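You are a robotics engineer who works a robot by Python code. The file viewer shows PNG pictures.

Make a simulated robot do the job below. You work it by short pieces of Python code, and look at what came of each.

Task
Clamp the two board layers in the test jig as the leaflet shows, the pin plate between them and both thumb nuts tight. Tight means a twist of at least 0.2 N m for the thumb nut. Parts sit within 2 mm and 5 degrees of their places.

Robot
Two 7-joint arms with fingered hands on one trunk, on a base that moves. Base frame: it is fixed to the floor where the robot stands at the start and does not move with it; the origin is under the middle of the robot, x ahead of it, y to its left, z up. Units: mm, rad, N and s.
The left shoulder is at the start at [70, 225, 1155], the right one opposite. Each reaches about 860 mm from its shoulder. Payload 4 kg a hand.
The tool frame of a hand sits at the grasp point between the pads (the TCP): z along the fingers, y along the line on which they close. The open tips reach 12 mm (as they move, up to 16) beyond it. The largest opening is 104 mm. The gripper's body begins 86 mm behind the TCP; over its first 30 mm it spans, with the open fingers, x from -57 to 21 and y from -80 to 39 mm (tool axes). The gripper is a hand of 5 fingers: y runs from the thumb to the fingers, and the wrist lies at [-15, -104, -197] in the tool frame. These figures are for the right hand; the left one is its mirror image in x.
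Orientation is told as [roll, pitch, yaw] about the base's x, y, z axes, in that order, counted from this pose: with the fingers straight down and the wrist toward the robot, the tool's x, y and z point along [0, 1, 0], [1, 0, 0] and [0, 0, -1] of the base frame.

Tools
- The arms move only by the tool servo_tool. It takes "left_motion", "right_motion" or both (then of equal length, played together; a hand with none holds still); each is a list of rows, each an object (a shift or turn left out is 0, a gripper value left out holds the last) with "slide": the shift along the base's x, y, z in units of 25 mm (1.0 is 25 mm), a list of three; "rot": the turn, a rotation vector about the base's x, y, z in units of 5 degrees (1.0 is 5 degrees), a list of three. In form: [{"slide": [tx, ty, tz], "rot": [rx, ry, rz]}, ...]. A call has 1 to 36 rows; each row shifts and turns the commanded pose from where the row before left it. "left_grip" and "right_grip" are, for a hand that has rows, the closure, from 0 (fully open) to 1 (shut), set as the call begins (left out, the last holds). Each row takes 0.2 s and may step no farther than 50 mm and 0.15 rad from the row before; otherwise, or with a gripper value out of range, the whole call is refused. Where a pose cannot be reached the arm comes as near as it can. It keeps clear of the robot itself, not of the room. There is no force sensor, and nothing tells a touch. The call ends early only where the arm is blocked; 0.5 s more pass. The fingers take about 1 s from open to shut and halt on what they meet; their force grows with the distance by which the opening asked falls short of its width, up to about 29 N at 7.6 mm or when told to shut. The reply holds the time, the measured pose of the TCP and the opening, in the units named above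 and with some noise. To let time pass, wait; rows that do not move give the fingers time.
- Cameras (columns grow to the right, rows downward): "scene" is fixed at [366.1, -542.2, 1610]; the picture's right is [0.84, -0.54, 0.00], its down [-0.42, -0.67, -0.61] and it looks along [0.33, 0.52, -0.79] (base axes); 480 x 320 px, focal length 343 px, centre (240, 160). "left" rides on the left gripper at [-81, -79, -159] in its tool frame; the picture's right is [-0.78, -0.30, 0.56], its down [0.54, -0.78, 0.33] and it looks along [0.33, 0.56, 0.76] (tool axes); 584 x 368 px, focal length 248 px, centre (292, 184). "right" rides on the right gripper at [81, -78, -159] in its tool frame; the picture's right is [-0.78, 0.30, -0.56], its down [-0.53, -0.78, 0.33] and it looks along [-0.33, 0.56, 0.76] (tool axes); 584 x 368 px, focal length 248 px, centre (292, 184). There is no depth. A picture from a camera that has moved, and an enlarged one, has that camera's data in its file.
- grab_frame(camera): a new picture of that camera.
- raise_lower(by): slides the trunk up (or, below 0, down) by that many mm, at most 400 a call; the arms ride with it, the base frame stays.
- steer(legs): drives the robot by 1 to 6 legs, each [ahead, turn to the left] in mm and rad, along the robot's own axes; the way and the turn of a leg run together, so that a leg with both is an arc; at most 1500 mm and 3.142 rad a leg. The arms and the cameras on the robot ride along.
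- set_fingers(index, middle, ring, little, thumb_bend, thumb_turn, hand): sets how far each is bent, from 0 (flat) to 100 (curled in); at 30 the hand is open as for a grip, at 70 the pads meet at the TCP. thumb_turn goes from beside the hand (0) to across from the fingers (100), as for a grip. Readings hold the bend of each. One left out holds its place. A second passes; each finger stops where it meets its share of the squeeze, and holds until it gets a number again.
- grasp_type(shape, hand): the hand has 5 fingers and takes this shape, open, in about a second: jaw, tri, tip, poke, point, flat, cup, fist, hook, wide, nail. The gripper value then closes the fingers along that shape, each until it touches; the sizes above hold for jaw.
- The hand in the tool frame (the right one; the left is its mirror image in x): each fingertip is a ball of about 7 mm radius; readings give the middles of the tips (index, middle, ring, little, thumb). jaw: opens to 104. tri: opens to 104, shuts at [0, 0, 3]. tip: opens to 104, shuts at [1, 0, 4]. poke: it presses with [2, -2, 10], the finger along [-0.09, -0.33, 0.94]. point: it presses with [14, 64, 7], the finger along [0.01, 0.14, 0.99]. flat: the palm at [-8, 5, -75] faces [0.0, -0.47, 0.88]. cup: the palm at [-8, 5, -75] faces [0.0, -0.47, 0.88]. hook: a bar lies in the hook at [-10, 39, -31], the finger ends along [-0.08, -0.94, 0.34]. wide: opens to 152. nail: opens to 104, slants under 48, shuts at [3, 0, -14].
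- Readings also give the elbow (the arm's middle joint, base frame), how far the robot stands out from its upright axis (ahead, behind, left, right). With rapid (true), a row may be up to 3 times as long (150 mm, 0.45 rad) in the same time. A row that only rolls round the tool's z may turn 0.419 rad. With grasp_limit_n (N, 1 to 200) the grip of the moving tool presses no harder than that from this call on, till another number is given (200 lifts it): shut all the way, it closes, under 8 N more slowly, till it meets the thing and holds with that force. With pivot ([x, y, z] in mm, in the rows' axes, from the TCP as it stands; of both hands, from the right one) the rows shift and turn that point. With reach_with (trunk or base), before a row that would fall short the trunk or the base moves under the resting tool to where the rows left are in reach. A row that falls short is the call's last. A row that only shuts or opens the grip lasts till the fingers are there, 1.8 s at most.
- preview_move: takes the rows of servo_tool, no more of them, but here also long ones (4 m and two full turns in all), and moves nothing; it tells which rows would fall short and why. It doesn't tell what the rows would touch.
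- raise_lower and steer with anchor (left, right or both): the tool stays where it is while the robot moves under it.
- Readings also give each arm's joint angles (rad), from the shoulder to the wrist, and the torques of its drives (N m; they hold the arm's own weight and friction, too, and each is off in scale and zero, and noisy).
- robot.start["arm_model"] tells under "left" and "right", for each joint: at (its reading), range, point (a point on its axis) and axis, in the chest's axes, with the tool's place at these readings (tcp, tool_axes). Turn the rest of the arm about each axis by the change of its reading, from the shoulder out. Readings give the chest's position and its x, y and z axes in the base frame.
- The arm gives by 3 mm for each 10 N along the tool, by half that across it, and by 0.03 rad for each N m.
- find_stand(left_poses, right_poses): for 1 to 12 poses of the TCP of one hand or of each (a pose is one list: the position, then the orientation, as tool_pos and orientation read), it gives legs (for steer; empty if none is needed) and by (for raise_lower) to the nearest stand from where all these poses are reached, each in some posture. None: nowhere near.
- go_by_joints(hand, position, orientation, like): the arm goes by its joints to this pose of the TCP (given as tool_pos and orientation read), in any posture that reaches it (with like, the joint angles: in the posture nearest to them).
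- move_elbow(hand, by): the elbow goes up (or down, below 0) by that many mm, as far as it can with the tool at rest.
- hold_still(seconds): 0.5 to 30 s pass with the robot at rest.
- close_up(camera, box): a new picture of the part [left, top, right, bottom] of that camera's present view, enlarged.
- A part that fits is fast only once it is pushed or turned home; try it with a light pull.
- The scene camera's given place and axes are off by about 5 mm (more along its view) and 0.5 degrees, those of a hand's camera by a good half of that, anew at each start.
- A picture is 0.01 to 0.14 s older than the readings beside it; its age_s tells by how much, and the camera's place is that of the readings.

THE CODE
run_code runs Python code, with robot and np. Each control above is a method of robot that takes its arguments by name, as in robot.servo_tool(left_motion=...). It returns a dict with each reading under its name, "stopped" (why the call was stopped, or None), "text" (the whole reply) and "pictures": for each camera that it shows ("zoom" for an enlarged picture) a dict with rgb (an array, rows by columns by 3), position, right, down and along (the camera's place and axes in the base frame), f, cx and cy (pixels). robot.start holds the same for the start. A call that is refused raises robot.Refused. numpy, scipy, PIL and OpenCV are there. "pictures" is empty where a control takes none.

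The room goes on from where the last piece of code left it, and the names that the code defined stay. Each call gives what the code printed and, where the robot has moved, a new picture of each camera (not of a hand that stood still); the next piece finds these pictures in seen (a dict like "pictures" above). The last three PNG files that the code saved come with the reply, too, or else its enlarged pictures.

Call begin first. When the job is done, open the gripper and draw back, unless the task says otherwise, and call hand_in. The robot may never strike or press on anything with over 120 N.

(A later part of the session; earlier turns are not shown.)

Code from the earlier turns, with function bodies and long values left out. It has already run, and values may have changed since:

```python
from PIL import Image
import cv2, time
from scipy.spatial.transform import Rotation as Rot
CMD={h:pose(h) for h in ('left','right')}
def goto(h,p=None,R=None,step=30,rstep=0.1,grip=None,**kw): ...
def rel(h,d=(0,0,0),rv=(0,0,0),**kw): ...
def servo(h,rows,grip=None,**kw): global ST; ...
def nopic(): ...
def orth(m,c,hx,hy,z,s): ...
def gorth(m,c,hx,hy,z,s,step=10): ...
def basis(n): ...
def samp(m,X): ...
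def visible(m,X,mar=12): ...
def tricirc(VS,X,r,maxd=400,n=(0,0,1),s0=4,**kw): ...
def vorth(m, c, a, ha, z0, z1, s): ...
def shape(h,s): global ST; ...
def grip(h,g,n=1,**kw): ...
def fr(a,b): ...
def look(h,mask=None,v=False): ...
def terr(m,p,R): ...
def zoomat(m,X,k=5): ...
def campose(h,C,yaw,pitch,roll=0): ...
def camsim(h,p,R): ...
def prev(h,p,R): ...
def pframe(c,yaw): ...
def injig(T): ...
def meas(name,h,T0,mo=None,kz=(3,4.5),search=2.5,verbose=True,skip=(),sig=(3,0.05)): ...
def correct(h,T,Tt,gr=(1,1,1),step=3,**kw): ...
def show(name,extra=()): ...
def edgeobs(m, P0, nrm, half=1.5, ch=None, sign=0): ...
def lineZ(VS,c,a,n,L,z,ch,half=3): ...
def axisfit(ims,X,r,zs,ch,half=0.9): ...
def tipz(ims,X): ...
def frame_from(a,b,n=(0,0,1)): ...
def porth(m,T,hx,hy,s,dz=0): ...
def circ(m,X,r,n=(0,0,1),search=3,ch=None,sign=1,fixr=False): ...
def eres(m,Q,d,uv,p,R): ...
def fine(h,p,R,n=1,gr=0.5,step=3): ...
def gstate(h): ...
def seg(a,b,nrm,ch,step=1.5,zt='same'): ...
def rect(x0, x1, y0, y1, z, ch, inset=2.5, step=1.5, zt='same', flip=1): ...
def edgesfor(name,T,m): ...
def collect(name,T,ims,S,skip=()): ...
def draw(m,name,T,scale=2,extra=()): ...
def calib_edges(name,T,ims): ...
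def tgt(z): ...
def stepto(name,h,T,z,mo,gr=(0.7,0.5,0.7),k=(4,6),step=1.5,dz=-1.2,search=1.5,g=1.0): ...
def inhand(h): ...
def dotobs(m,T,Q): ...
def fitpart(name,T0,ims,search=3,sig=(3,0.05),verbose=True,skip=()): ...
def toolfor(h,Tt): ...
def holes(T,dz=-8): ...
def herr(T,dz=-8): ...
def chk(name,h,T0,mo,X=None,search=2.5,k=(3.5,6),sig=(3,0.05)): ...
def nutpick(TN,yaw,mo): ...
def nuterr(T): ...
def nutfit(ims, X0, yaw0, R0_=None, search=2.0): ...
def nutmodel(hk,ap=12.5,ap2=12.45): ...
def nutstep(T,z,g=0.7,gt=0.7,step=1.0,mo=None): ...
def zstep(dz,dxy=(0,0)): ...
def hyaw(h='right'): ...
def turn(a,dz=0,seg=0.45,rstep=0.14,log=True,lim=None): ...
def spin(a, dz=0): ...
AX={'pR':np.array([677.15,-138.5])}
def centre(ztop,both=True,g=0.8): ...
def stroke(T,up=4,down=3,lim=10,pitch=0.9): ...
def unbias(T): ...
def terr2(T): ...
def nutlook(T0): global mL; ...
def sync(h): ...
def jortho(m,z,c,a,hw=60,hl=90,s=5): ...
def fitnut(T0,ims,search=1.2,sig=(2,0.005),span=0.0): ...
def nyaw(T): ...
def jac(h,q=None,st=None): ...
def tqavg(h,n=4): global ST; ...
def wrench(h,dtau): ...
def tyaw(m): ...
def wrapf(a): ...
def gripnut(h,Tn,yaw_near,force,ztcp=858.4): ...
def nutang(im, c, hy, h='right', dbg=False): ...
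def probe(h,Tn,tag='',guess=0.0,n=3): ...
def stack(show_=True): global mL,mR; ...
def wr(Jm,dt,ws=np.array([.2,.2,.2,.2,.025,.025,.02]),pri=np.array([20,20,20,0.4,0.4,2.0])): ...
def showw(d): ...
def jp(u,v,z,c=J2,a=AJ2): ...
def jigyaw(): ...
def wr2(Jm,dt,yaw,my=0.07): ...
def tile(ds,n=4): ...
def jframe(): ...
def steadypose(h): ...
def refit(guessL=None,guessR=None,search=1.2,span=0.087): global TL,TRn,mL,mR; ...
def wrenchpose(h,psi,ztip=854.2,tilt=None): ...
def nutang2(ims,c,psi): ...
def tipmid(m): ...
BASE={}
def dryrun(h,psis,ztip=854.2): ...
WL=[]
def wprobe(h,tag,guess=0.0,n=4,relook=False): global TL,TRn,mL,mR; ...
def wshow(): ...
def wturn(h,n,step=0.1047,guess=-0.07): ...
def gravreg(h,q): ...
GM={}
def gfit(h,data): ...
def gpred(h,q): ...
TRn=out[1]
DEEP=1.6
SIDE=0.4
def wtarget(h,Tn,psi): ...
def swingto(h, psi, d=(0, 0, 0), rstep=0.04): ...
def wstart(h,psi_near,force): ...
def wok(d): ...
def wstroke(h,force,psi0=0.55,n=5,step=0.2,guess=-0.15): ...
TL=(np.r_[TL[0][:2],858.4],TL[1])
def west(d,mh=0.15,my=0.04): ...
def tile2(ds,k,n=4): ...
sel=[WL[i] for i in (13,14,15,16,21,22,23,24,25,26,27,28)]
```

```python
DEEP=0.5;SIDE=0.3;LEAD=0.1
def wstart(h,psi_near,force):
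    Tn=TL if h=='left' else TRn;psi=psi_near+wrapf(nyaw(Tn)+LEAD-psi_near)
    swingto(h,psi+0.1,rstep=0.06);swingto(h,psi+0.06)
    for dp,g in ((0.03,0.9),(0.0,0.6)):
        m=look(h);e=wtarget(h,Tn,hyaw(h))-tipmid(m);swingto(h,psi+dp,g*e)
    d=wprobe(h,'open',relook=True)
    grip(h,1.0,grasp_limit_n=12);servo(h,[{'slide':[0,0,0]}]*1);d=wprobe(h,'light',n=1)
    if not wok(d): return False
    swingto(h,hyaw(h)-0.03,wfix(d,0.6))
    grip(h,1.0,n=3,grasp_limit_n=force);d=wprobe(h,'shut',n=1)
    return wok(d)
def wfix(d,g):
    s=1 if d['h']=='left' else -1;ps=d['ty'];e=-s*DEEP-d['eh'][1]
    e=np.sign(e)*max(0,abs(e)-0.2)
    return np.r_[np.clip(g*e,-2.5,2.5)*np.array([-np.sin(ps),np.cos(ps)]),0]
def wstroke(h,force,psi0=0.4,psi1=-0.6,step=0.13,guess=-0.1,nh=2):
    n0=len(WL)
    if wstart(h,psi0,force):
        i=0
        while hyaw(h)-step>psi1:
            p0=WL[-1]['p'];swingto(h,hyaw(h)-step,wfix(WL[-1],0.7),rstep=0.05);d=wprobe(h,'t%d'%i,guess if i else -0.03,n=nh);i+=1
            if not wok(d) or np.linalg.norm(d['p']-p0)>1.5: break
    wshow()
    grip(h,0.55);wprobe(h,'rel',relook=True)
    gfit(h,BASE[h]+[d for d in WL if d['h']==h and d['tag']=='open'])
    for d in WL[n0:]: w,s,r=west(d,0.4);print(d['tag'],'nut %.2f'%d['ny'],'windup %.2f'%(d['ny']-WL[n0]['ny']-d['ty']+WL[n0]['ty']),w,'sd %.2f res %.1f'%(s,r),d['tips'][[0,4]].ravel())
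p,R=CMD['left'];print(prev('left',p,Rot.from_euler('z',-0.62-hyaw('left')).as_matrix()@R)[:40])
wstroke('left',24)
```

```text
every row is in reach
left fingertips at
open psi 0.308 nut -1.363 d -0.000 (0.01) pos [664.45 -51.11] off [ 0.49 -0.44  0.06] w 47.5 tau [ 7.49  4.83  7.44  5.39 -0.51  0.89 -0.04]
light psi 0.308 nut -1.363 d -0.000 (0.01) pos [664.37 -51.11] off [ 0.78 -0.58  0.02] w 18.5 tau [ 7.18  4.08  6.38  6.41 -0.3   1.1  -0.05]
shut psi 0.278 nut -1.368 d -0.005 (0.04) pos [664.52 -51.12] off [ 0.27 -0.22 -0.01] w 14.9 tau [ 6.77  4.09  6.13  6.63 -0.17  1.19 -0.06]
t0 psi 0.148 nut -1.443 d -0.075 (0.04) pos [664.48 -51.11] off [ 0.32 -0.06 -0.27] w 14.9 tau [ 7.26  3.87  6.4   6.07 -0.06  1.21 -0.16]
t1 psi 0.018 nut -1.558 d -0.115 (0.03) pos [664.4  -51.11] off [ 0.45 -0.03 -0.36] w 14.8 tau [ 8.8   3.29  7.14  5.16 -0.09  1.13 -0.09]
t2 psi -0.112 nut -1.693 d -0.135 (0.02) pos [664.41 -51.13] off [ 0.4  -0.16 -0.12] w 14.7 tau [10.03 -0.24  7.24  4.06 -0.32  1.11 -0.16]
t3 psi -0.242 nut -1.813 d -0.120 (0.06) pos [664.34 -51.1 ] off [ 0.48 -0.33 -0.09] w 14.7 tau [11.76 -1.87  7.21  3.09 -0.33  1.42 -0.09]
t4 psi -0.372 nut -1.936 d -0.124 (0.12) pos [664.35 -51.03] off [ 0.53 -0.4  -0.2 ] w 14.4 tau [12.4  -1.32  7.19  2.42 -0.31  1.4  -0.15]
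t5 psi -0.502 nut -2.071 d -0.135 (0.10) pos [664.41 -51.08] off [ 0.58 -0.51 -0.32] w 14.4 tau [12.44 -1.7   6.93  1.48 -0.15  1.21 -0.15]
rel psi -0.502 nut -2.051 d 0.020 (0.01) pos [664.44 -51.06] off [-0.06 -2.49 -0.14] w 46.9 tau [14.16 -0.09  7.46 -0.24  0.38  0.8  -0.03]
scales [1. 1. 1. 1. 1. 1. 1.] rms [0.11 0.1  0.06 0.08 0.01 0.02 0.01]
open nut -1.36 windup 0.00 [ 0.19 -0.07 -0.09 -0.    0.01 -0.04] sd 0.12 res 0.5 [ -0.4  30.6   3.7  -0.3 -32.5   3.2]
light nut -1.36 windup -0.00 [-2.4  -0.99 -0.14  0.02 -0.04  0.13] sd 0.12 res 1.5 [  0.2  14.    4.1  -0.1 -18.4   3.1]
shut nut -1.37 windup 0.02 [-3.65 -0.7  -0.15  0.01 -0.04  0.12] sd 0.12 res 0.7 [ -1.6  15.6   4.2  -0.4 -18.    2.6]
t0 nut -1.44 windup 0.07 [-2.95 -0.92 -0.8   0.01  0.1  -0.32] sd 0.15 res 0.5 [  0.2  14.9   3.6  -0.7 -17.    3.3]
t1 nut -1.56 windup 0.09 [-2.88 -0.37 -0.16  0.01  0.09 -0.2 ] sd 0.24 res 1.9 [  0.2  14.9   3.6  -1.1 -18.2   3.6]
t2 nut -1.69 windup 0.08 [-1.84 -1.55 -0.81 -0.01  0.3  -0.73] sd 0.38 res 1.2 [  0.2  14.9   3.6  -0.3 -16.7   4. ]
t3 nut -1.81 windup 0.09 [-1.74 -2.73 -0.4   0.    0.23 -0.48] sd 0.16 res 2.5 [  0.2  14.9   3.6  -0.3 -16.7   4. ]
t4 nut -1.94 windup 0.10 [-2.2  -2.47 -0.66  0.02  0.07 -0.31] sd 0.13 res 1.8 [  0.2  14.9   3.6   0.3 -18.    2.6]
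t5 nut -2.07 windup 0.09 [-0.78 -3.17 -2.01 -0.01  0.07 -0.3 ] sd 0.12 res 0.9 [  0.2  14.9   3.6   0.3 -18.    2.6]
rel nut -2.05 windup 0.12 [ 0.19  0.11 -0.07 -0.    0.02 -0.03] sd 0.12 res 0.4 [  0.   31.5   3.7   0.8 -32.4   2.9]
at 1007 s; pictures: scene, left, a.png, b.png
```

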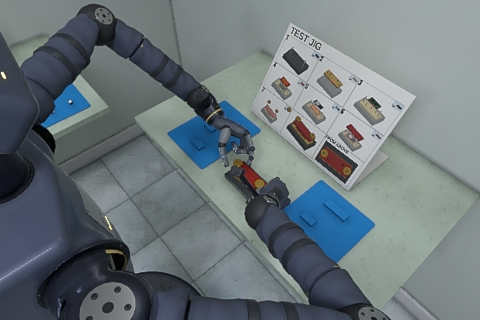

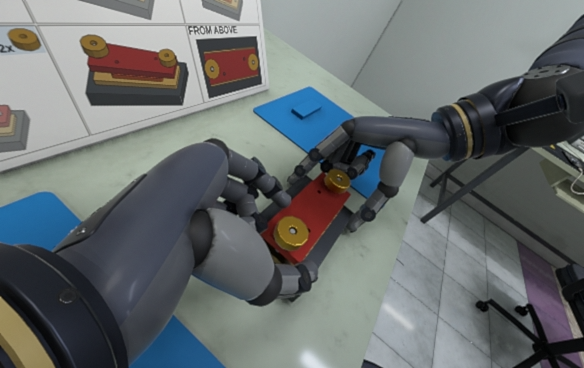

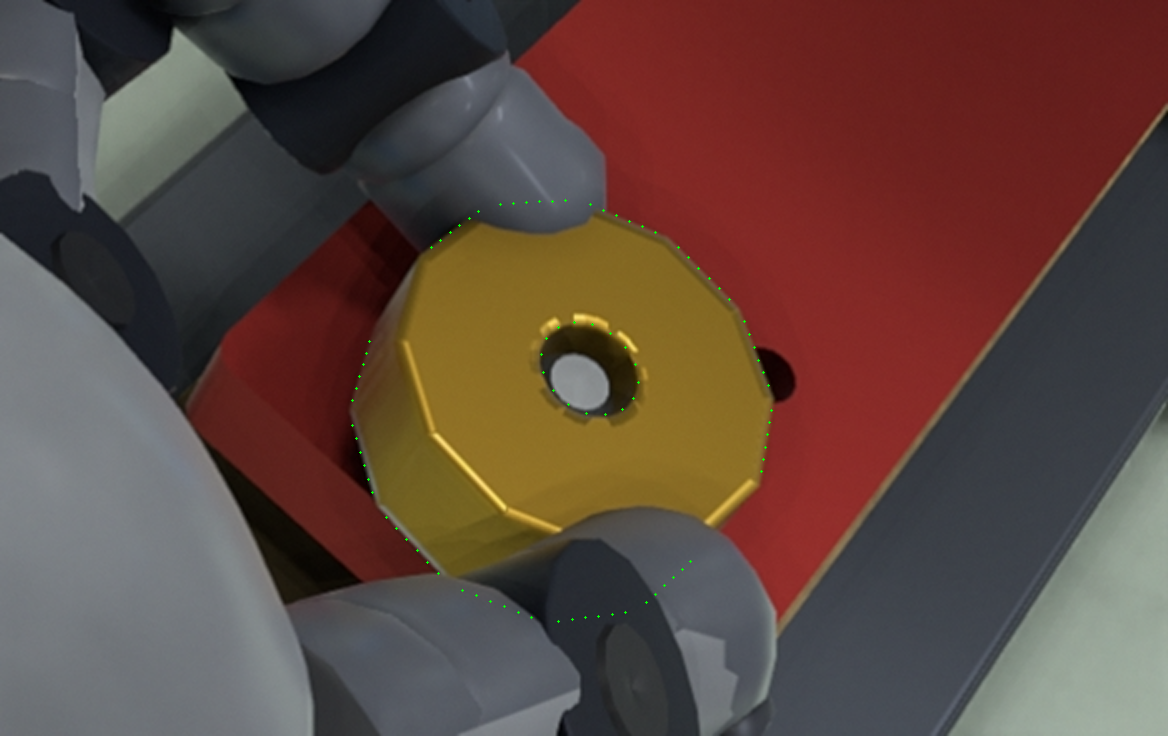

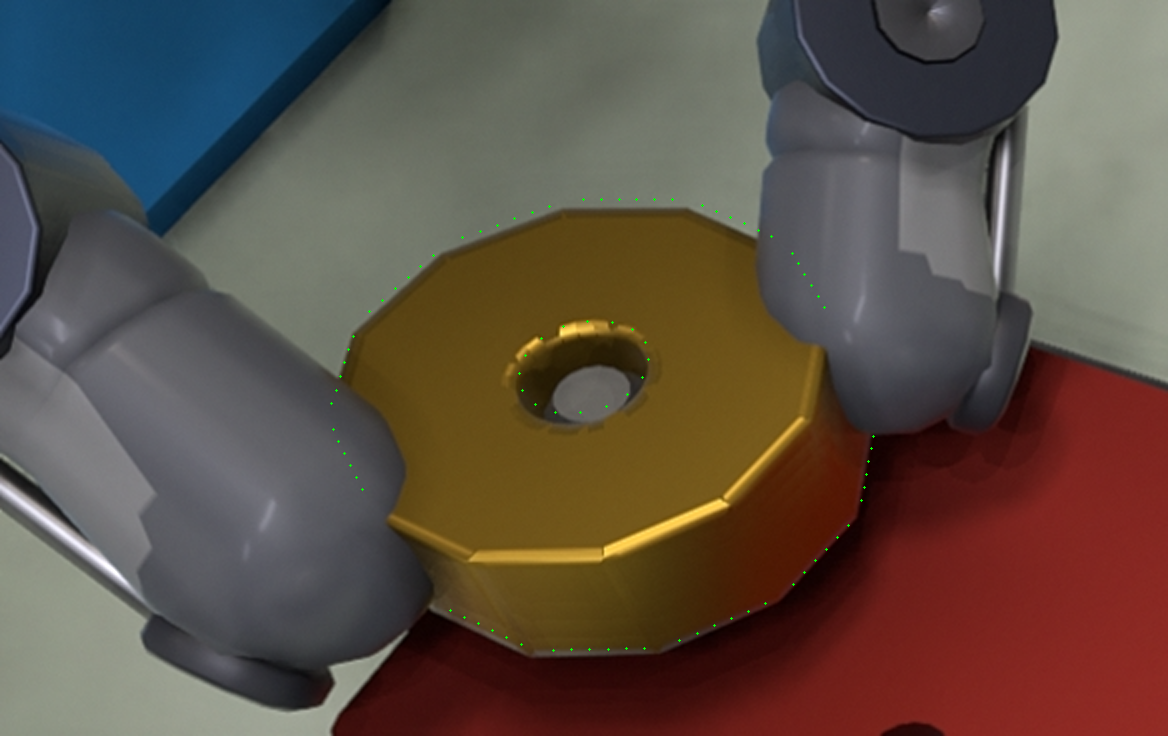

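```python
swingto('left',0.2,rstep=0.06)
refit();Tr,out=stack(False)
TL=(np.r_[TL[0][:2],858.3],TL[1])
wstroke('left',24,psi0=0.3)
```

```text
L [664.39 -51.01 858.38] rel -2.192 circ [(0, 0), (1, 0)] res [-0.09 -0.3   0.02 -0.13] edges 141 med 0.05 dots []
R [ 676.64 -140.29  858.39] rel -1.973 circ [(0, 0)] res [ 0.08 -0.15] edges 144 med 0.03 dots []
jig (array([670.51, -95.65]), np.float64(0.13633350059493043))
red [670.57 -95.98 844.12] rpy [  0.45   0.07 134.13] z at L/R 844.14 844.1 circ [(0, 2), (0, 3), (1, 2), (1, 3)] res [ 0.03 -0.05 -0.01 -0.04  0.01  0.04 -0.    0.04] edges 0 med 0.00 dots []
L [664.4  -51.02 858.37] yaw -2.055 circ [(0, 0), (1, 0)] res [-0.09 -0.29  0.02 -0.14] edges 141 med 0.05 dots []
R [ 676.66 -140.31  858.39] yaw -1.837 circ [(0, 0)] res [ 0.07 -0.15] edges 144 med 0.03 dots []
open psi 0.138 nut -2.051 d 0.005 (0.01) pos [664.4  -51.18] off [ 0.38 -0.33 -0.95] w 46.9 tau [ 8.9   4.66  8.18  4.61 -0.31  0.96 -0.04]
light psi 0.138 nut -2.056 d -0.005 (0.01) pos [664.41 -51.17] off [ 0.45 -0.18 -0.62] w 17.8 tau [ 8.84  4.18  8.13  4.98 -0.31  1.1  -0.03]
shut psi 0.108 nut -2.061 d -0.005 (0.01) pos [664.38 -51.17] off [ 0.25  0.52 -0.86] w 16.0 tau [ 8.88  3.88  7.92  4.91 -0.3   1.23 -0.  ]
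t0 psi -0.022 nut -2.061 d -0.000 (0.08) pos [664.43 -51.18] off [ 0.79  2.42 -0.84] w 16.5 tau [10.63 -0.46  8.9   5.56 -0.02  1.88  0.02]
halt
rel psi -0.022 nut -2.056 d 0.005 (0.02) pos [664.5  -51.16] off [ 0.98 -0.74 -0.08] w 47.1 tau [10.3   3.05  8.45  3.55 -0.17  1.05 -0.01]
scales [1. 1. 1. 1. 1. 1. 1.] rms [0.11 0.1  0.06 0.08 0.01 0.02 0.01]
open nut -2.05 windup 0.00 [ 0.02  0.44  0.26  0.01  0.06 -0.1 ] sd 0.16 res 0.6 [  0.   31.5   3.7   0.8 -32.4   2.9]
light nut -2.06 windup -0.01 [-0.37 -0.63  0.34  0.01 -0.02  0.02] sd 0.16 res 0.4 [ -0.3  16.3   4.9  -1.4 -19.2   3.8]
shut nut -2.06 windup 0.02 [-0.94 -1.14  0.32 -0.03 -0.12  0.17] sd 0.17 res 2.1 [ -0.3  16.3   4.9  -0.5 -18.5   3.3]
t0 nut -2.06 windup 0.15 [ 1.81 -5.79  0.76  0.01  0.3  -0.62] sd 0.35 res 1.4 [  0.   15.2   4.3   0.5 -17.2   1.7]
rel nut -2.06 windup 0.16 [-0.7  -0.15  0.11  0.01 -0.1   0.24] sd 0.35 res 1.4 [  0.   31.    3.9  -0.3 -32.8   3.5]
at 1025 s; pictures: scene, left, a.png, b.png
```

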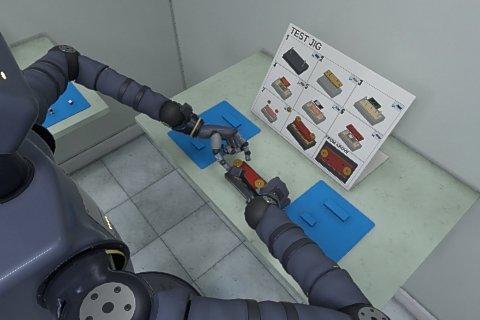

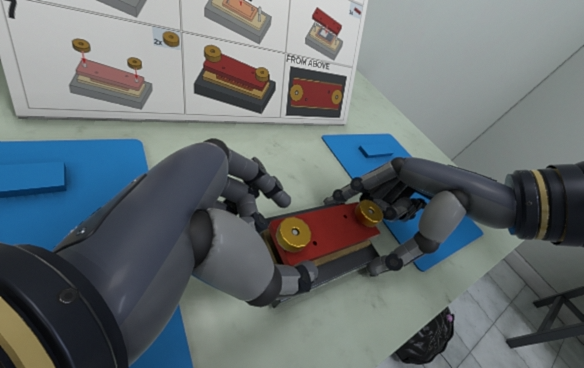

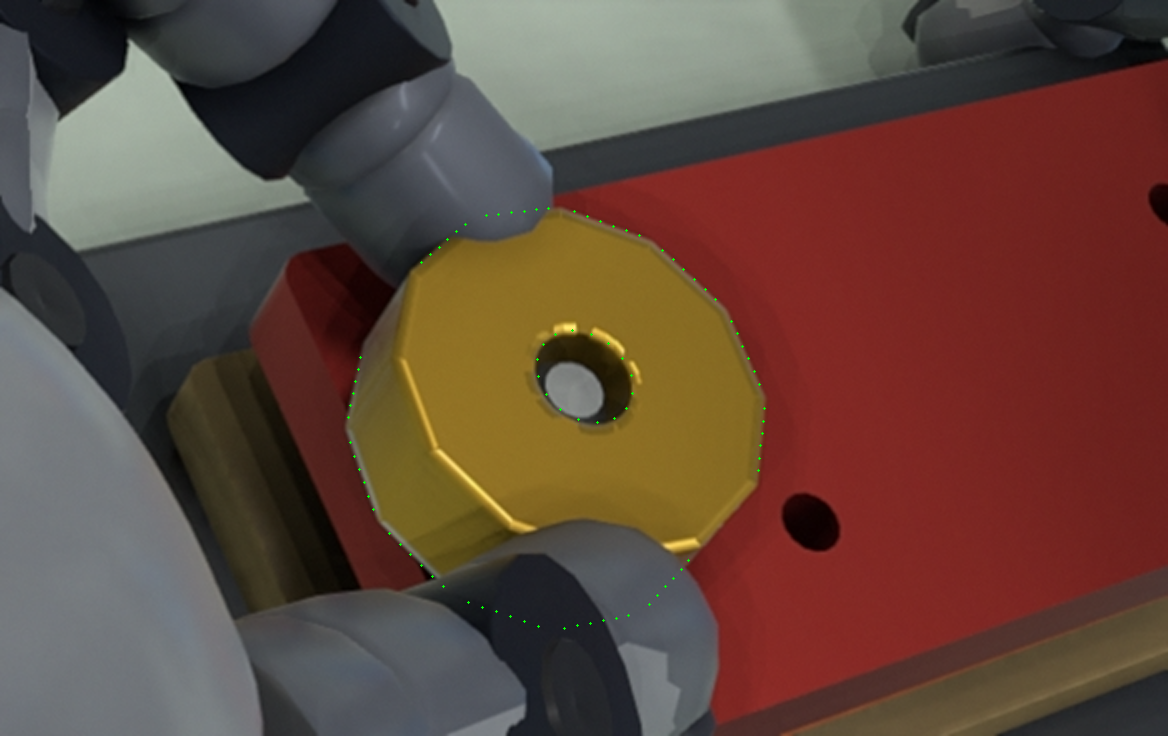

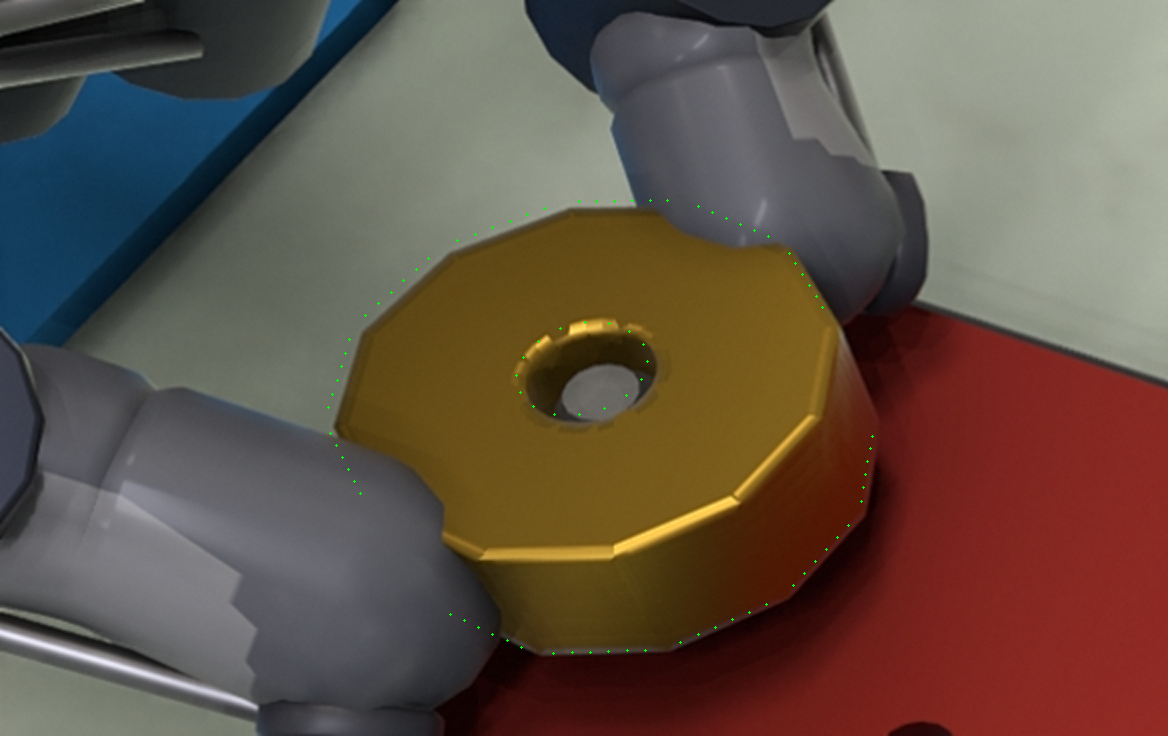

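```python
DEEP=0.6
FB={'ap':0.0,'I':0.0}
def wfix(d,K=1.3,Ki=0.3):
    s=1 if d['h']=='left' else -1;ps=d['ty'];x=d['eh'][1]+s*DEEP
    FB['I']-=Ki*x;new=float(np.clip(-K*x+FB['I'],-5,5));mv=new-FB['ap'];FB['ap']=new
    return np.r_[mv*np.array([-np.sin(ps),np.cos(ps)]),0]
def wok(d):
    s=1 if d['h']=='left' else -1
    ok=np.linalg.norm(d['eh'][:2]-[SIDE,-s*DEEP])<3.3 and d['w']>12
    if not ok: print('halt')
    return ok
def wstart(h,psi_near,force):
    Tn=TL if h=='left' else TRn;psi=psi_near+wrapf(nyaw(Tn)+LEAD-psi_near)
    swingto(h,psi+0.1,rstep=0.06);swingto(h,psi+0.06)
    for dp,g in ((0.03,0.9),(0.0,0.6)):
        m=look(h);e=wtarget(h,Tn,hyaw(h))-tipmid(m);swingto(h,psi+dp,g*e)
    d=wprobe(h,'open',relook=True);FB['ap']=0;FB['I']=0
    grip(h,1.0,grasp_limit_n=12);servo(h,[{'slide':[0,0,0]}]*1);d=wprobe(h,'light',n=0)
    if not wok(d): return False
    swingto(h,hyaw(h)-0.03,wfix(d))
    grip(h,1.0,n=3,grasp_limit_n=force);d=wprobe(h,'shut',n=0)
    return wok(d)
def wstroke(h,force,psi0=0.4,psi1=-0.6,step=0.07,guess=-0.04,nh=1,maxwind=0.45):
    n0=len(WL)
    if wstart(h,psi0,force):
        i=0
        while hyaw(h)-step>psi1:
            p0=WL[-1]['p'];swingto(h,hyaw(h)-step,wfix(WL[-1]),rstep=0.04);d=wprobe(h,'t%d'%i,guess,n=nh);i+=1
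            if not wok(d) or np.linalg.norm(d['p']-p0)>1.5: break
            if d['ny']-WL[n0]['ny']-d['ty']+WL[n0]['ty']>maxwind: print('slipping');break
    wshow()
    grip(h,0.55);wprobe(h,'rel',relook=True)
    gfit(h,BASE[h]+[d for d in WL if d['h']==h and d['tag']=='open'])
    for d in WL[n0:]: w,s,r=west(d,0.4);print(d['tag'],'nut %.2f'%d['ny'],'windup %.2f'%(d['ny']-WL[n0]['ny']-d['ty']+WL[n0]['ty']),w,'sd %.2f res %.1f'%(s,r))
wstroke('left',24,psi0=0.6,psi1=-0.1)
```

```text
open psi 0.662 nut -2.056 d -0.000 (0.02) pos [664.48 -51.1 ] off [ 0.62 -1.26 -0.25] w 47.1 tau [ 6.25  3.39  5.86  6.33 -0.83  0.73 -0.04]
light psi 0.662 nut -2.051 d 0.005 (0.01) pos [664.34 -51.11] off [ 0.93 -1.6  -0.81] w 20.6 tau [ 6.55  3.29  5.92  6.78 -1.    0.7   0.03]
shut psi 0.632 nut -2.046 d 0.005 (0.01) pos [664.32 -51.14] off [ 0.76 -1.06 -0.53] w 18.3 tau [ 6.7   4.87  6.75  6.84 -0.96  0.5  -0.05]
t0 psi 0.562 nut -2.046 d 0.000 (0.02) pos [664.39 -51.06] off [ 0.81 -0.79 -0.37] w 17.7 tau [ 7.01  4.57  6.65  7.08 -0.88  0.81 -0.02]
t1 psi 0.492 nut -2.051 d -0.005 (0.02) pos [664.37 -51.01] off [ 1.16 -0.68 -1.  ] w 17.7 tau [ 6.75  4.56  6.38  6.59 -0.68  0.68 -0.1 ]
t2 psi 0.422 nut -2.061 d -0.010 (0.01) pos [664.32 -51.11] off [ 1.7  -0.63 -0.69] w 16.9 tau [ 8.02  4.26  7.75  6.56 -0.9   1.05  0.06]
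t3 psi 0.352 nut -2.066 d -0.005 (0.02) pos [664.34 -51.11] off [ 1.52 -0.28 -0.61] w 17.1 tau [ 7.39  3.61  7.12  7.38 -0.45  1.48 -0.02]
t4 psi 0.282 nut -2.106 d -0.040 (0.02) pos [664.31 -51.1 ] off [ 1.44 -0.41 -0.59] w 17.1 tau [ 7.59  3.63  6.73  7.41 -0.24  1.6  -0.03]
t5 psi 0.212 nut -2.181 d -0.075 (0.03) pos [664.36 -51.15] off [ 1.23 -0.42 -0.28] w 17.0 tau [ 8.15  4.08  7.34  7.18 -0.14  1.72 -0.1 ]
t6 psi 0.142 nut -2.261 d -0.080 (0.03) pos [664.43 -51.09] off [ 1.04 -0.56 -0.2 ] w 17.1 tau [ 8.06  4.42  7.43  5.97 -0.25  1.21 -0.16]
t7 psi 0.072 nut -2.321 d -0.060 (0.06) pos [664.43 -51.11] off [ 1.15 -0.53 -0.26] w 17.1 tau [ 8.52  5.24  7.73  5.12 -0.21  1.15 -0.18]
t8 psi 0.002 nut -2.380 d -0.059 (0.04) pos [664.31 -51.18] off [ 1.32 -0.48 -0.39] w 17.1 tau [ 9.89  4.87  7.77  3.33 -0.24  0.86 -0.2 ]
t9 psi -0.068 nut -2.430 d -0.050 (0.04) pos [664.35 -51.16] off [ 1.36 -0.32 -0.35] w 16.7 tau [10.89  3.18  8.14  2.62 -0.34  0.85 -0.17]
rel psi -0.068 nut -2.410 d 0.020 (0.01) pos [664.42 -51.18] off [-0.06 -0.22 -0.26] w 47.4 tau [10.76  2.24  8.59  2.94 -0.12  1.11 -0.02]
scales [1. 1. 1. 1. 1. 1. 1.] rms [0.11 0.1  0.06 0.08 0.01 0.02 0.01]
open nut -2.06 windup 0.00 [ 0.41  0.13  0.01 -0.    0.05 -0.1 ] sd 0.12 res 0.3
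light nut -2.05 windup 0.01 [-0.65  0.5   0.94 -0.   -0.08  0.23] sd 0.12 res 1.1
shut nut -2.05 windup 0.04 [ 0.62  5.62  2.43  0.01  0.21 -0.44] sd 0.12 res 1.3
t0 nut -2.05 windup 0.11 [-0.86  3.66  2.52 -0.    0.07 -0.16] sd 0.12 res 1.5
t1 nut -2.05 windup 0.17 [-1.69  2.32  0.75  0.03 -0.06  0.07] sd 0.11 res 2.5
t2 nut -2.06 windup 0.23 [-0.11 -0.16  2.13 -0.   -0.13  0.24] sd 0.11 res 0.2
t3 nut -2.07 windup 0.29 [-2.84 -0.74  1.99  0.   -0.1   0.1 ] sd 0.12 res 1.2
t4 nut -2.11 windup 0.32 [-3.58 -1.04  1.75  0.   -0.05  0.02] sd 0.12 res 0.7
t5 nut -2.18 windup 0.32 [-3.44  0.53  2.53  0.    0.09 -0.4 ] sd 0.13 res 0.4
t6 nut -2.26 windup 0.32 [-3.22  0.25  0.41  0.02 -0.13  0.02] sd 0.16 res 1.3
t7 nut -2.32 windup 0.32 [-3.99  3.07  1.22 -0.01 -0.03 -0.22] sd 0.19 res 0.5
t8 nut -2.38 windup 0.33 [-0.37  3.59  0.21 -0.01  0.28 -0.79] sd 0.26 res 2.4
t9 nut -2.43 windup 0.35 [ 0.17  2.66 -0.03  0.02  0.21 -0.65] sd 0.42 res 3.3
rel nut -2.41 windup 0.38 [ 0.08  0.21  0.18  0.    0.07 -0.11] sd 0.44 res 0.8
at 1051 s; pictures: scene, a.png, b.png
```

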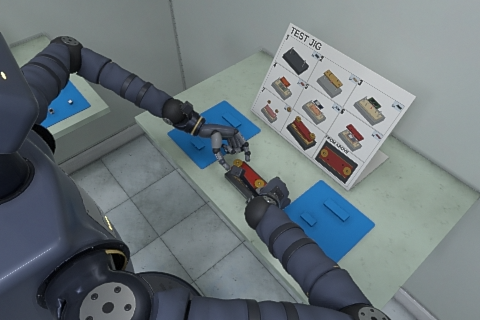

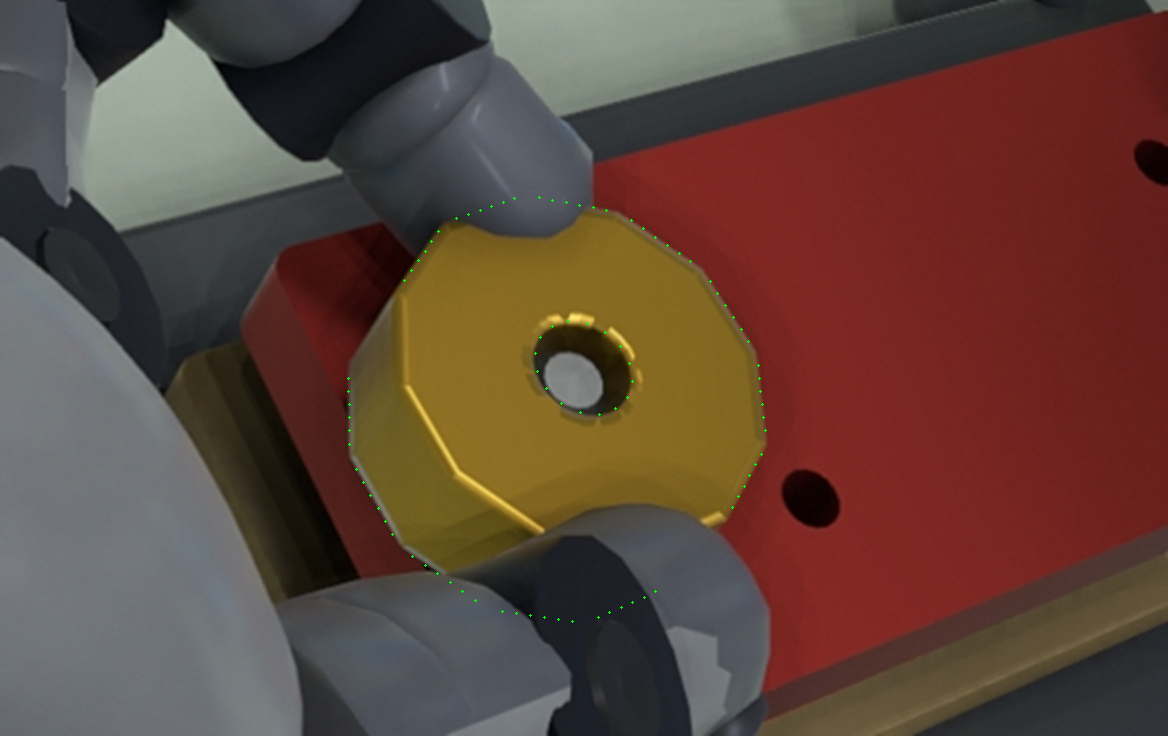

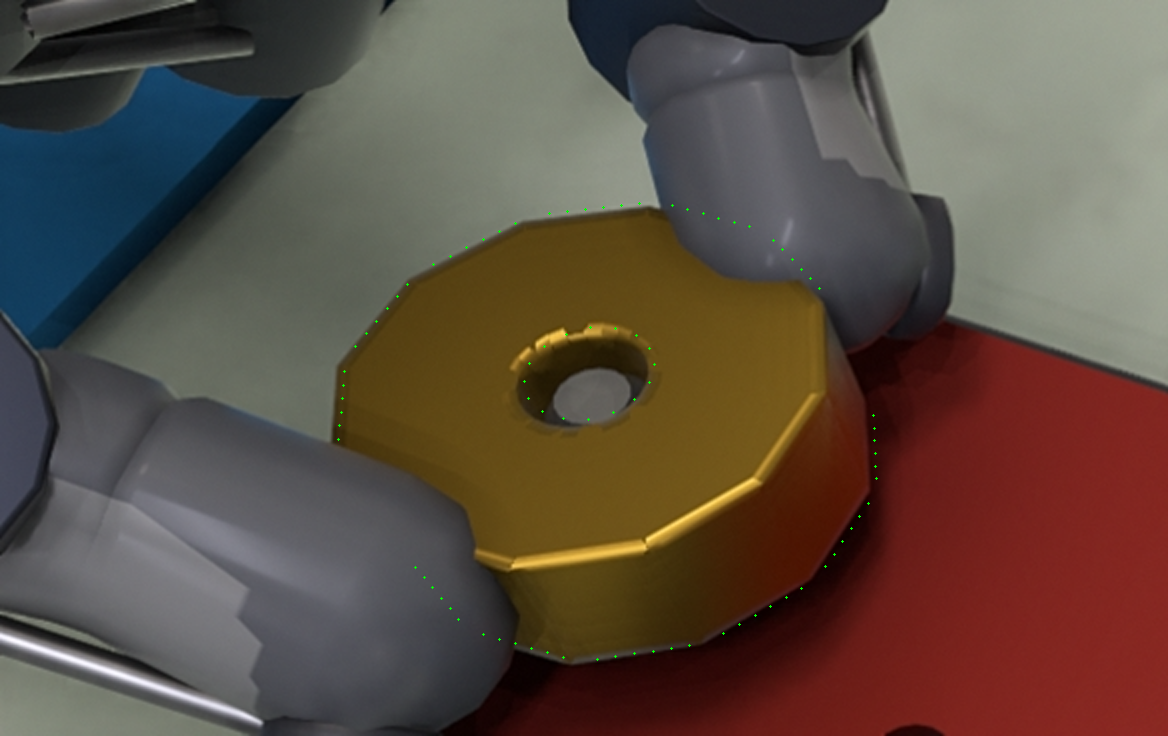

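```python
wstroke('left',24,psi0=0.3,psi1=-0.6,step=0.1,nh=2)
```

```text
open psi 0.308 nut -2.410 d 0.000 (0.01) pos [664.38 -51.11] off [ 0.45 -0.48 -0.12] w 47.4 tau [ 7.53  4.91  7.13  5.7  -0.47  0.91 -0.03]
light psi 0.308 nut -2.410 d 0.000 (0.01) pos [664.27 -51.18] off [ 0.47 -0.61 -0.41] w 20.3 tau [ 8.42  4.84  8.03  6.06 -0.61  1.05  0.  ]
shut psi 0.278 nut -2.405 d 0.005 (0.02) pos [664.3  -51.18] off [-0.23 -0.83  0.21] w 17.4 tau [ 8.03  5.26  7.74  6.51 -0.4   1.35  0.02]
t0 psi 0.178 nut -2.410 d -0.005 (0.01) pos [664.47 -51.13] off [ 0.39 -0.66 -0.11] w 16.4 tau [ 9.76  4.18  9.16  6.05 -0.29  1.67  0.14]
t1 psi 0.078 nut -2.415 d -0.005 (0.01) pos [664.38 -51.1 ] off [ 0.59 -0.59  0.07] w 15.9 tau [ 9.29  3.93  8.64  6.49 -0.06  1.65 -0.01]
t2 psi -0.022 nut -2.425 d -0.010 (0.01) pos [664.37 -51.08] off [ 0.17 -0.2   0.63] w 15.7 tau [10.59  3.13  8.99  5.08  0.01  1.58 -0.03]
t3 psi -0.122 nut -2.490 d -0.065 (0.01) pos [664.31 -51.1 ] off [ 0.3  -0.42  0.45] w 15.6 tau [12.01  0.51  9.04  3.48 -0.22  1.6  -0.03]
t4 psi -0.222 nut -2.575 d -0.085 (0.02) pos [664.31 -51.16] off [ 0.44 -0.34  0.41] w 15.6 tau [12.32 -0.39  7.96  2.31 -0.23  1.38 -0.12]
t5 psi -0.322 nut -2.655 d -0.080 (0.02) pos [664.36 -51.05] off [ 0.28 -0.35  0.17] w 15.6 tau [12.64 -0.76  6.71  2.01 -0.38  1.41 -0.16]
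t6 psi -0.422 nut -2.735 d -0.080 (0.02) pos [664.36 -51.12] off [ 0.24 -0.19  0.33] w 15.1 tau [12.45 -0.52  6.49  1.81 -0.4   1.47 -0.17]
t7 psi -0.522 nut -2.820 d -0.085 (0.21) pos [664.44 -51.12] off [ 0.5  -0.29  0.54] w 15.4 tau [13.57 -0.35  7.3   1.14 -0.02  1.47 -0.15]
rel psi -0.522 nut -2.810 d 0.010 (0.01) pos [664.45 -51.1 ] off [ 0.04 -0.81  0.59] w 46.4 tau [14.29 -0.03  7.29 -0.21  0.37  0.82 -0.05]
scales [1. 1. 1. 1. 1. 1. 1.] rms [0.11 0.1  0.07 0.08 0.01 0.02 0.01]
open nut -2.41 windup 0.00 [-0.32  0.18  0.06  0.01 -0.01  0.04] sd 0.12 res 0.8
light nut -2.41 windup 0.00 [ 0.03  0.67  1.65  0.03 -0.05  0.09] sd 0.12 res 1.9
shut nut -2.40 windup 0.04 [-1.85  2.17  2.78 -0.02  0.04 -0.1 ] sd 0.12 res 1.5
t0 nut -2.41 windup 0.13 [ 0.57 -0.76  3.31 -0.    0.07 -0.02] sd 0.15 res 0.2
t1 nut -2.41 windup 0.22 [-3.41  0.1   2.96  0.03 -0.04  0.03] sd 0.18 res 1.6
t2 nut -2.42 windup 0.31 [-1.68  1.04  3.23 -0.    0.28 -0.65] sd 0.26 res 0.6
t3 nut -2.49 windup 0.34 [-1.79  0.74  3.29 -0.01  0.28 -0.69] sd 0.26 res 1.0
t4 nut -2.57 windup 0.36 [-2.45 -0.61  0.88  0.02 -0.06 -0.1 ] sd 0.16 res 1.5
t5 nut -2.65 windup 0.38 [-3.3  -0.3   0.47  0.01  0.11 -0.4 ] sd 0.13 res 1.4
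t6 nut -2.73 windup 0.40 [-4.33 -0.81 -0.09  0.    0.05 -0.28] sd 0.12 res 0.9
t7 nut -2.82 windup 0.41 [-2.85 -1.21  0.6  -0.   -0.06 -0.18] sd 0.11 res 1.3
rel nut -2.81 windup 0.43 [-0.17  0.14 -0.02 -0.   -0.   -0.03] sd 0.11 res 0.3
at 1082 s; pictures: scene, right, left, a.png, b.png
```

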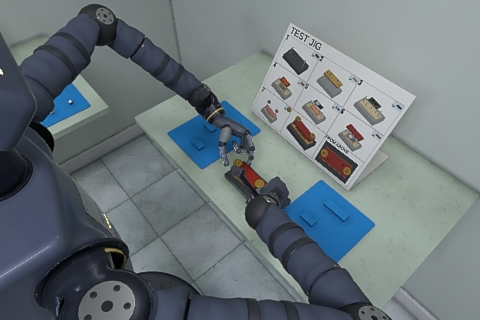

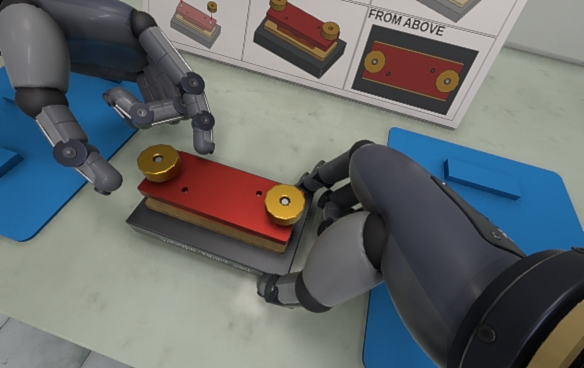

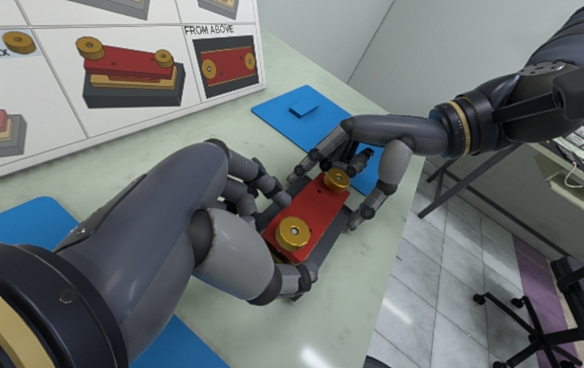

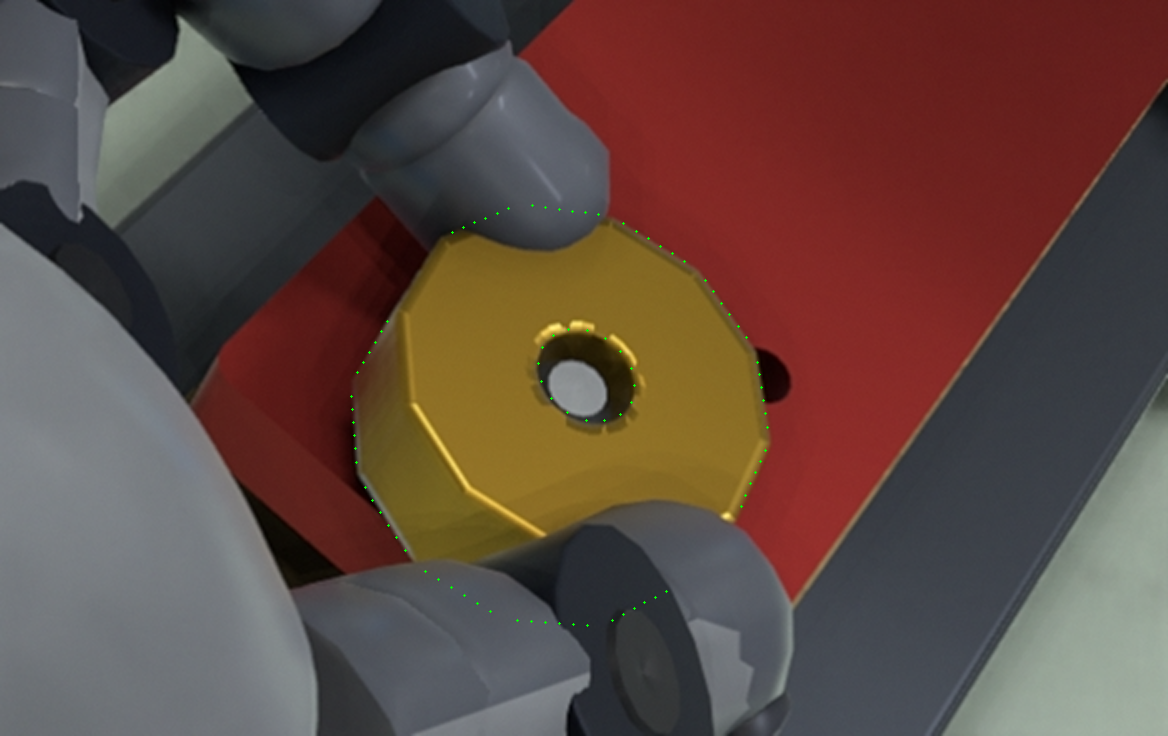

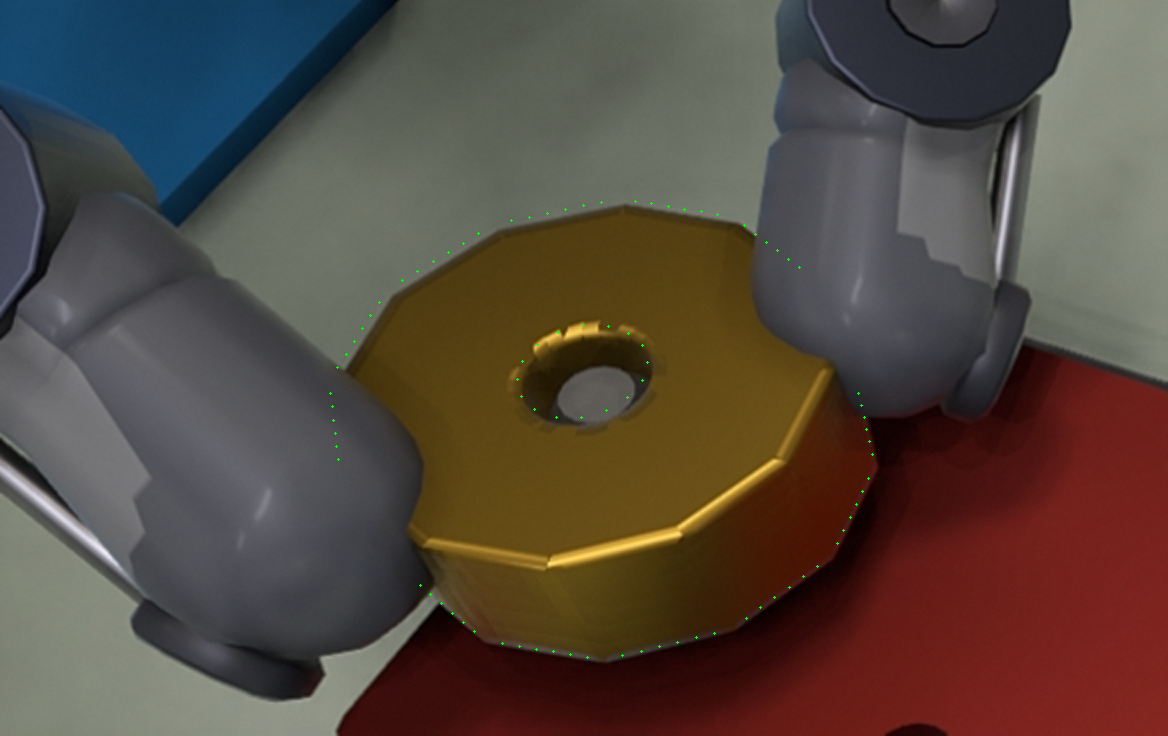

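```python
swingto('left',0.14,rstep=0.06)
refit();sync('left')
rel('left',-45*CMD['left'][1][:,2]+[0,0,12],step=10)
grip('left',0.1)
P,R=steadypose('left')
goto('left',P-75*R[:,2],R,step=12,rstep=0.07)
m=look('left');sync('left')
goto('left',P-25*R[:,2],R,step=10)
fine('left',P-12*R[:,2],R,step=4)
m=fine('left',P,R,step=3)
grip('right',0.1)
grip('left',1.0,grasp_limit_n=24);servo('left',[{'slide':[0,0,0]}]*3);gstate('left')
m=look('right');sync('right')
rel('right',-80*CMD['right'][1][:,2],step=12)
grip('right',0.55,grasp_limit_n=200);gstate('right')
refit();sync('right')
for psi in (0.8,0.5,0.1,-0.2,-0.5):
    Pw,Rw=wrenchpose('right',psi);t=prev('right',Pw,Rw);print(psi,t[:230].replace('\n',' | '))
nopic()
```

```text
L [664.41 -51.07 858.26] rel -2.949 circ [(0, 0), (1, 0)] res [-0.07 -0.26  0.02 -0.19] edges 144 med 0.03 dots []
R [ 676.64 -140.32  858.39] rel -1.971 circ [(0, 0)] res [ 0.07 -0.14] edges 144 med 0.03 dots []
jig (array([670.52, -95.69]), np.float64(0.13611536723186402))
fine (57, 40, 0.15) remaining [-0.67 -0.43  0.29] [4.09 3.83 2.2 ]
fine (54, 39, 0.14) remaining [-0.26  0.42 -0.22] [-4.38  1.83  1.42]
w 80.3 idx [-0.3 42.1  5.6] mid [  7.8  -1.7 -58. ] th [ -0.6 -43.3   2.7] [39.0, 100.0, 100.0, 100.0, 46.0, 100.0] tq [9.14, 2.89, 6.58, 3.5, 0.02, 0.54, -0.09]
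w 46.4 idx [-0.2 29.9  3.8] mid [ -9.   -4.  -46.9] th [  0.3 -32.    2.4] [52.0, 93.0, 95.0, 96.0, 51.0, 100.0] tq [14.73, -0.73, 8.29, 0.02, -0.44, 0.22, 0.14]
L [664.38 -51.02 858.23] rel -2.954 circ [(1, 0)] res [-0.08 -0.09] edges 144 med 0.04 dots []
R [ 677.03 -140.7   857.68] rel -1.973 circ [(1, 0)] res [ 0.08 -0.12] edges 144 med 0.07 dots []
jig (array([670.7 , -95.86]), np.float64(0.14019187001295164))
0.8 every row is in reach | right fingertips at the last pose, as now bent (base frame): [[698.0, -119.0, 854.0], [709.0, -177.0, 873.0], [718.0, -189.0, 864.0], [726.0, -198.0, 858.0], [656.0, -163.0, 855.0]]
0.5 every row is in reach | right fingertips at the last pose, as now bent (base frame): [[704.0, -126.0, 854.0], [697.0, -185.0, 873.0], [702.0, -199.0, 864.0], [707.0, -210.0, 858.0], [651.0, -156.0, 855.0]]
0.1 every row is in reach | right fingertips at the last pose, as now bent (base frame): [[707.0, -137.0, 854.0], [678.0, -189.0, 873.0], [677.0, -204.0, 864.0], [677.0, -216.0, 858.0], [646.0, -144.0, 855.0]]
-0.2 every row is in reach | right fingertips at the last pose, as now bent (base frame): [[707.0, -146.0, 854.0], [664.0, -187.0, 873.0], [658.0, -201.0, 864.0], [655.0, -212.0, 858.0], [647.0, -135.0, 855.0]]
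-0.5 every row is in reach | right fingertips at the last pose, as now bent (base frame): [[704.0, -155.0, 854.0], [651.0, -181.0, 873.0], [641.0, -193.0, 864.0], [635.0, -203.0, 858.0], [650.0, -126.0, 855.0]]
at 1100 s; pictures: scene, right, left, z.png
```

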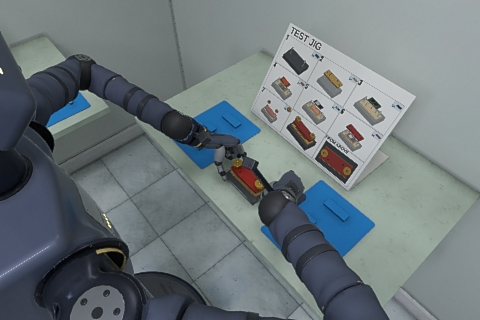

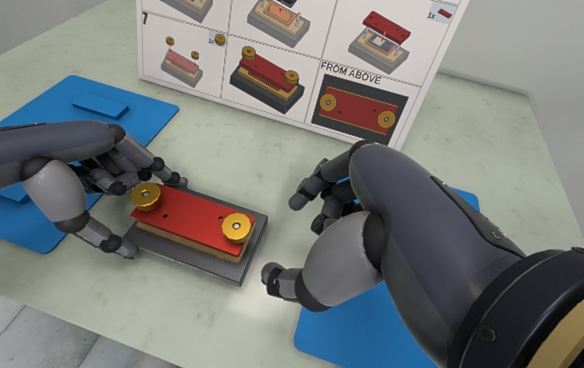

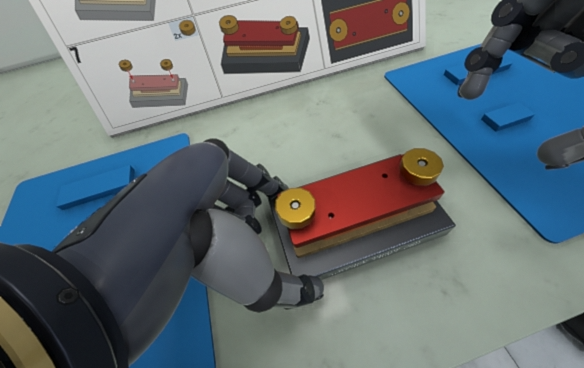

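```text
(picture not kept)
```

```python
TRn=(np.array([676.64,-140.32,858.35]),TRn[1]);AX['pR']=TRn[0][:2].copy()
Pw,Rw=wrenchpose('right',0.6)
goto('right',Pw-50*Rw[:,2]+[0,0,15],Rw,step=15,rstep=0.08)
m=look('right');sync('right')
goto('right',Pw-22*Rw[:,2]+[0,0,2],Rw,step=8)
refit();sync('right')
TRn=(np.r_[TRn[0][:2],858.35],TRn[1]);Pw,Rw=wrenchpose('right',0.6)
goto('right',Pw-8*Rw[:,2]+[0,0,1],Rw,step=5)
fine('right',Pw,Rw,step=3)
d=wprobe('right','pre',relook=True);wshow()
dryrun('right',0.6-np.arange(0,11)*0.1047)
r=gfit('right',BASE['right'])
```

```text
L [664.42 -50.98 858.16] rel -2.949 circ [(1, 0)] res [-0.13 -0.09] edges 144 med 0.04 dots []
R [ 676.77 -140.32  858.27] rel -1.972 circ [(0, 0), (1, 0)] res [-0.06 -0.13  0.02 -0.25] edges 142 med 0.05 dots []
jig (array([670.6 , -95.65]), np.float64(0.13743293971297166))
fine (26, 45, 0.11) remaining [ 0.5  -0.22  0.25] [-0.95  2.02 -2.69]
pre psi 0.598 nut -1.836 d -0.001 (0.01) pos [ 676.71 -140.27] off [-0.28  0.37 -0.25] w 46.9 tau [17.93 -0.57  8.06 -0.61  0.1   0.5   0.13]
0.60 err [-0.87 -0.5   0.48] lag 0.0084 tau [17.79 -0.59  8.06 -0.59  0.1   0.51  0.12] elb [565.7, -549.0, 1144.8]
0.50 err [-0.16 -0.26 -0.64] lag 0.0042 tau [16.96 -0.1   8.4  -0.06  0.03  0.53  0.12] elb [551.5, -570.9, 1128.2]
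0.39 err [-0.68 -0.27 -0.37] lag 0.0093 tau [15.83  1.18  8.6   0.48 -0.06  0.58  0.12] elb [531.3, -585.7, 1102.4]
0.29 err [ 0.   -0.34  0.38] lag 0.0018 tau [14.49  2.96  8.68  1.29 -0.15  0.59  0.13] elb [502.9, -604.2, 1060.4]
0.18 err [0.52 0.93 0.26] lag 0.0043 tau [13.57  4.59  8.26  1.95 -0.21  0.57  0.11] elb [479.1, -607.4, 1023.7]
0.08 err [ 0.46 -0.03  0.67] lag 0.0045 tau [12.55  5.26  7.94  2.43 -0.3   0.51  0.12] elb [460.1, -604.9, 996.2]
-0.03 err [-0.72  1.09 -0.22] lag 0.0074 tau [11.77  5.53  7.48  2.74 -0.38  0.47  0.13] elb [446.2, -598.7, 973.0]
-0.13 err [0.5  0.11 0.54] lag 0.0034 tau [11.2   5.18  6.87  3.02 -0.46  0.42  0.13] elb [431.9, -592.8, 953.4]
-0.24 err [0.34 0.51 0.67] lag 0.0024 tau [10.6   4.86  6.32  3.32 -0.53  0.39  0.13] elb [424.7, -578.3, 933.2]
-0.34 err [0.51 0.87 0.04] lag 0.0050 tau [10.12  4.18  5.77  3.47 -0.6   0.37  0.12] elb [413.8, -567.0, 915.1]
-0.45 err [ 0.58 -0.05  0.13] lag 0.0032 tau [ 9.66  3.31  5.24  3.64 -0.65  0.34  0.12] elb [410.6, -549.8, 900.3]
scales [1.   1.   1.01 0.99 0.99 1.01 1.  ] rms [0.05 0.08 0.05 0.04 0.01 0.01 0.01]
at 1147 s; pictures: scene, right, a.png, b.png
```

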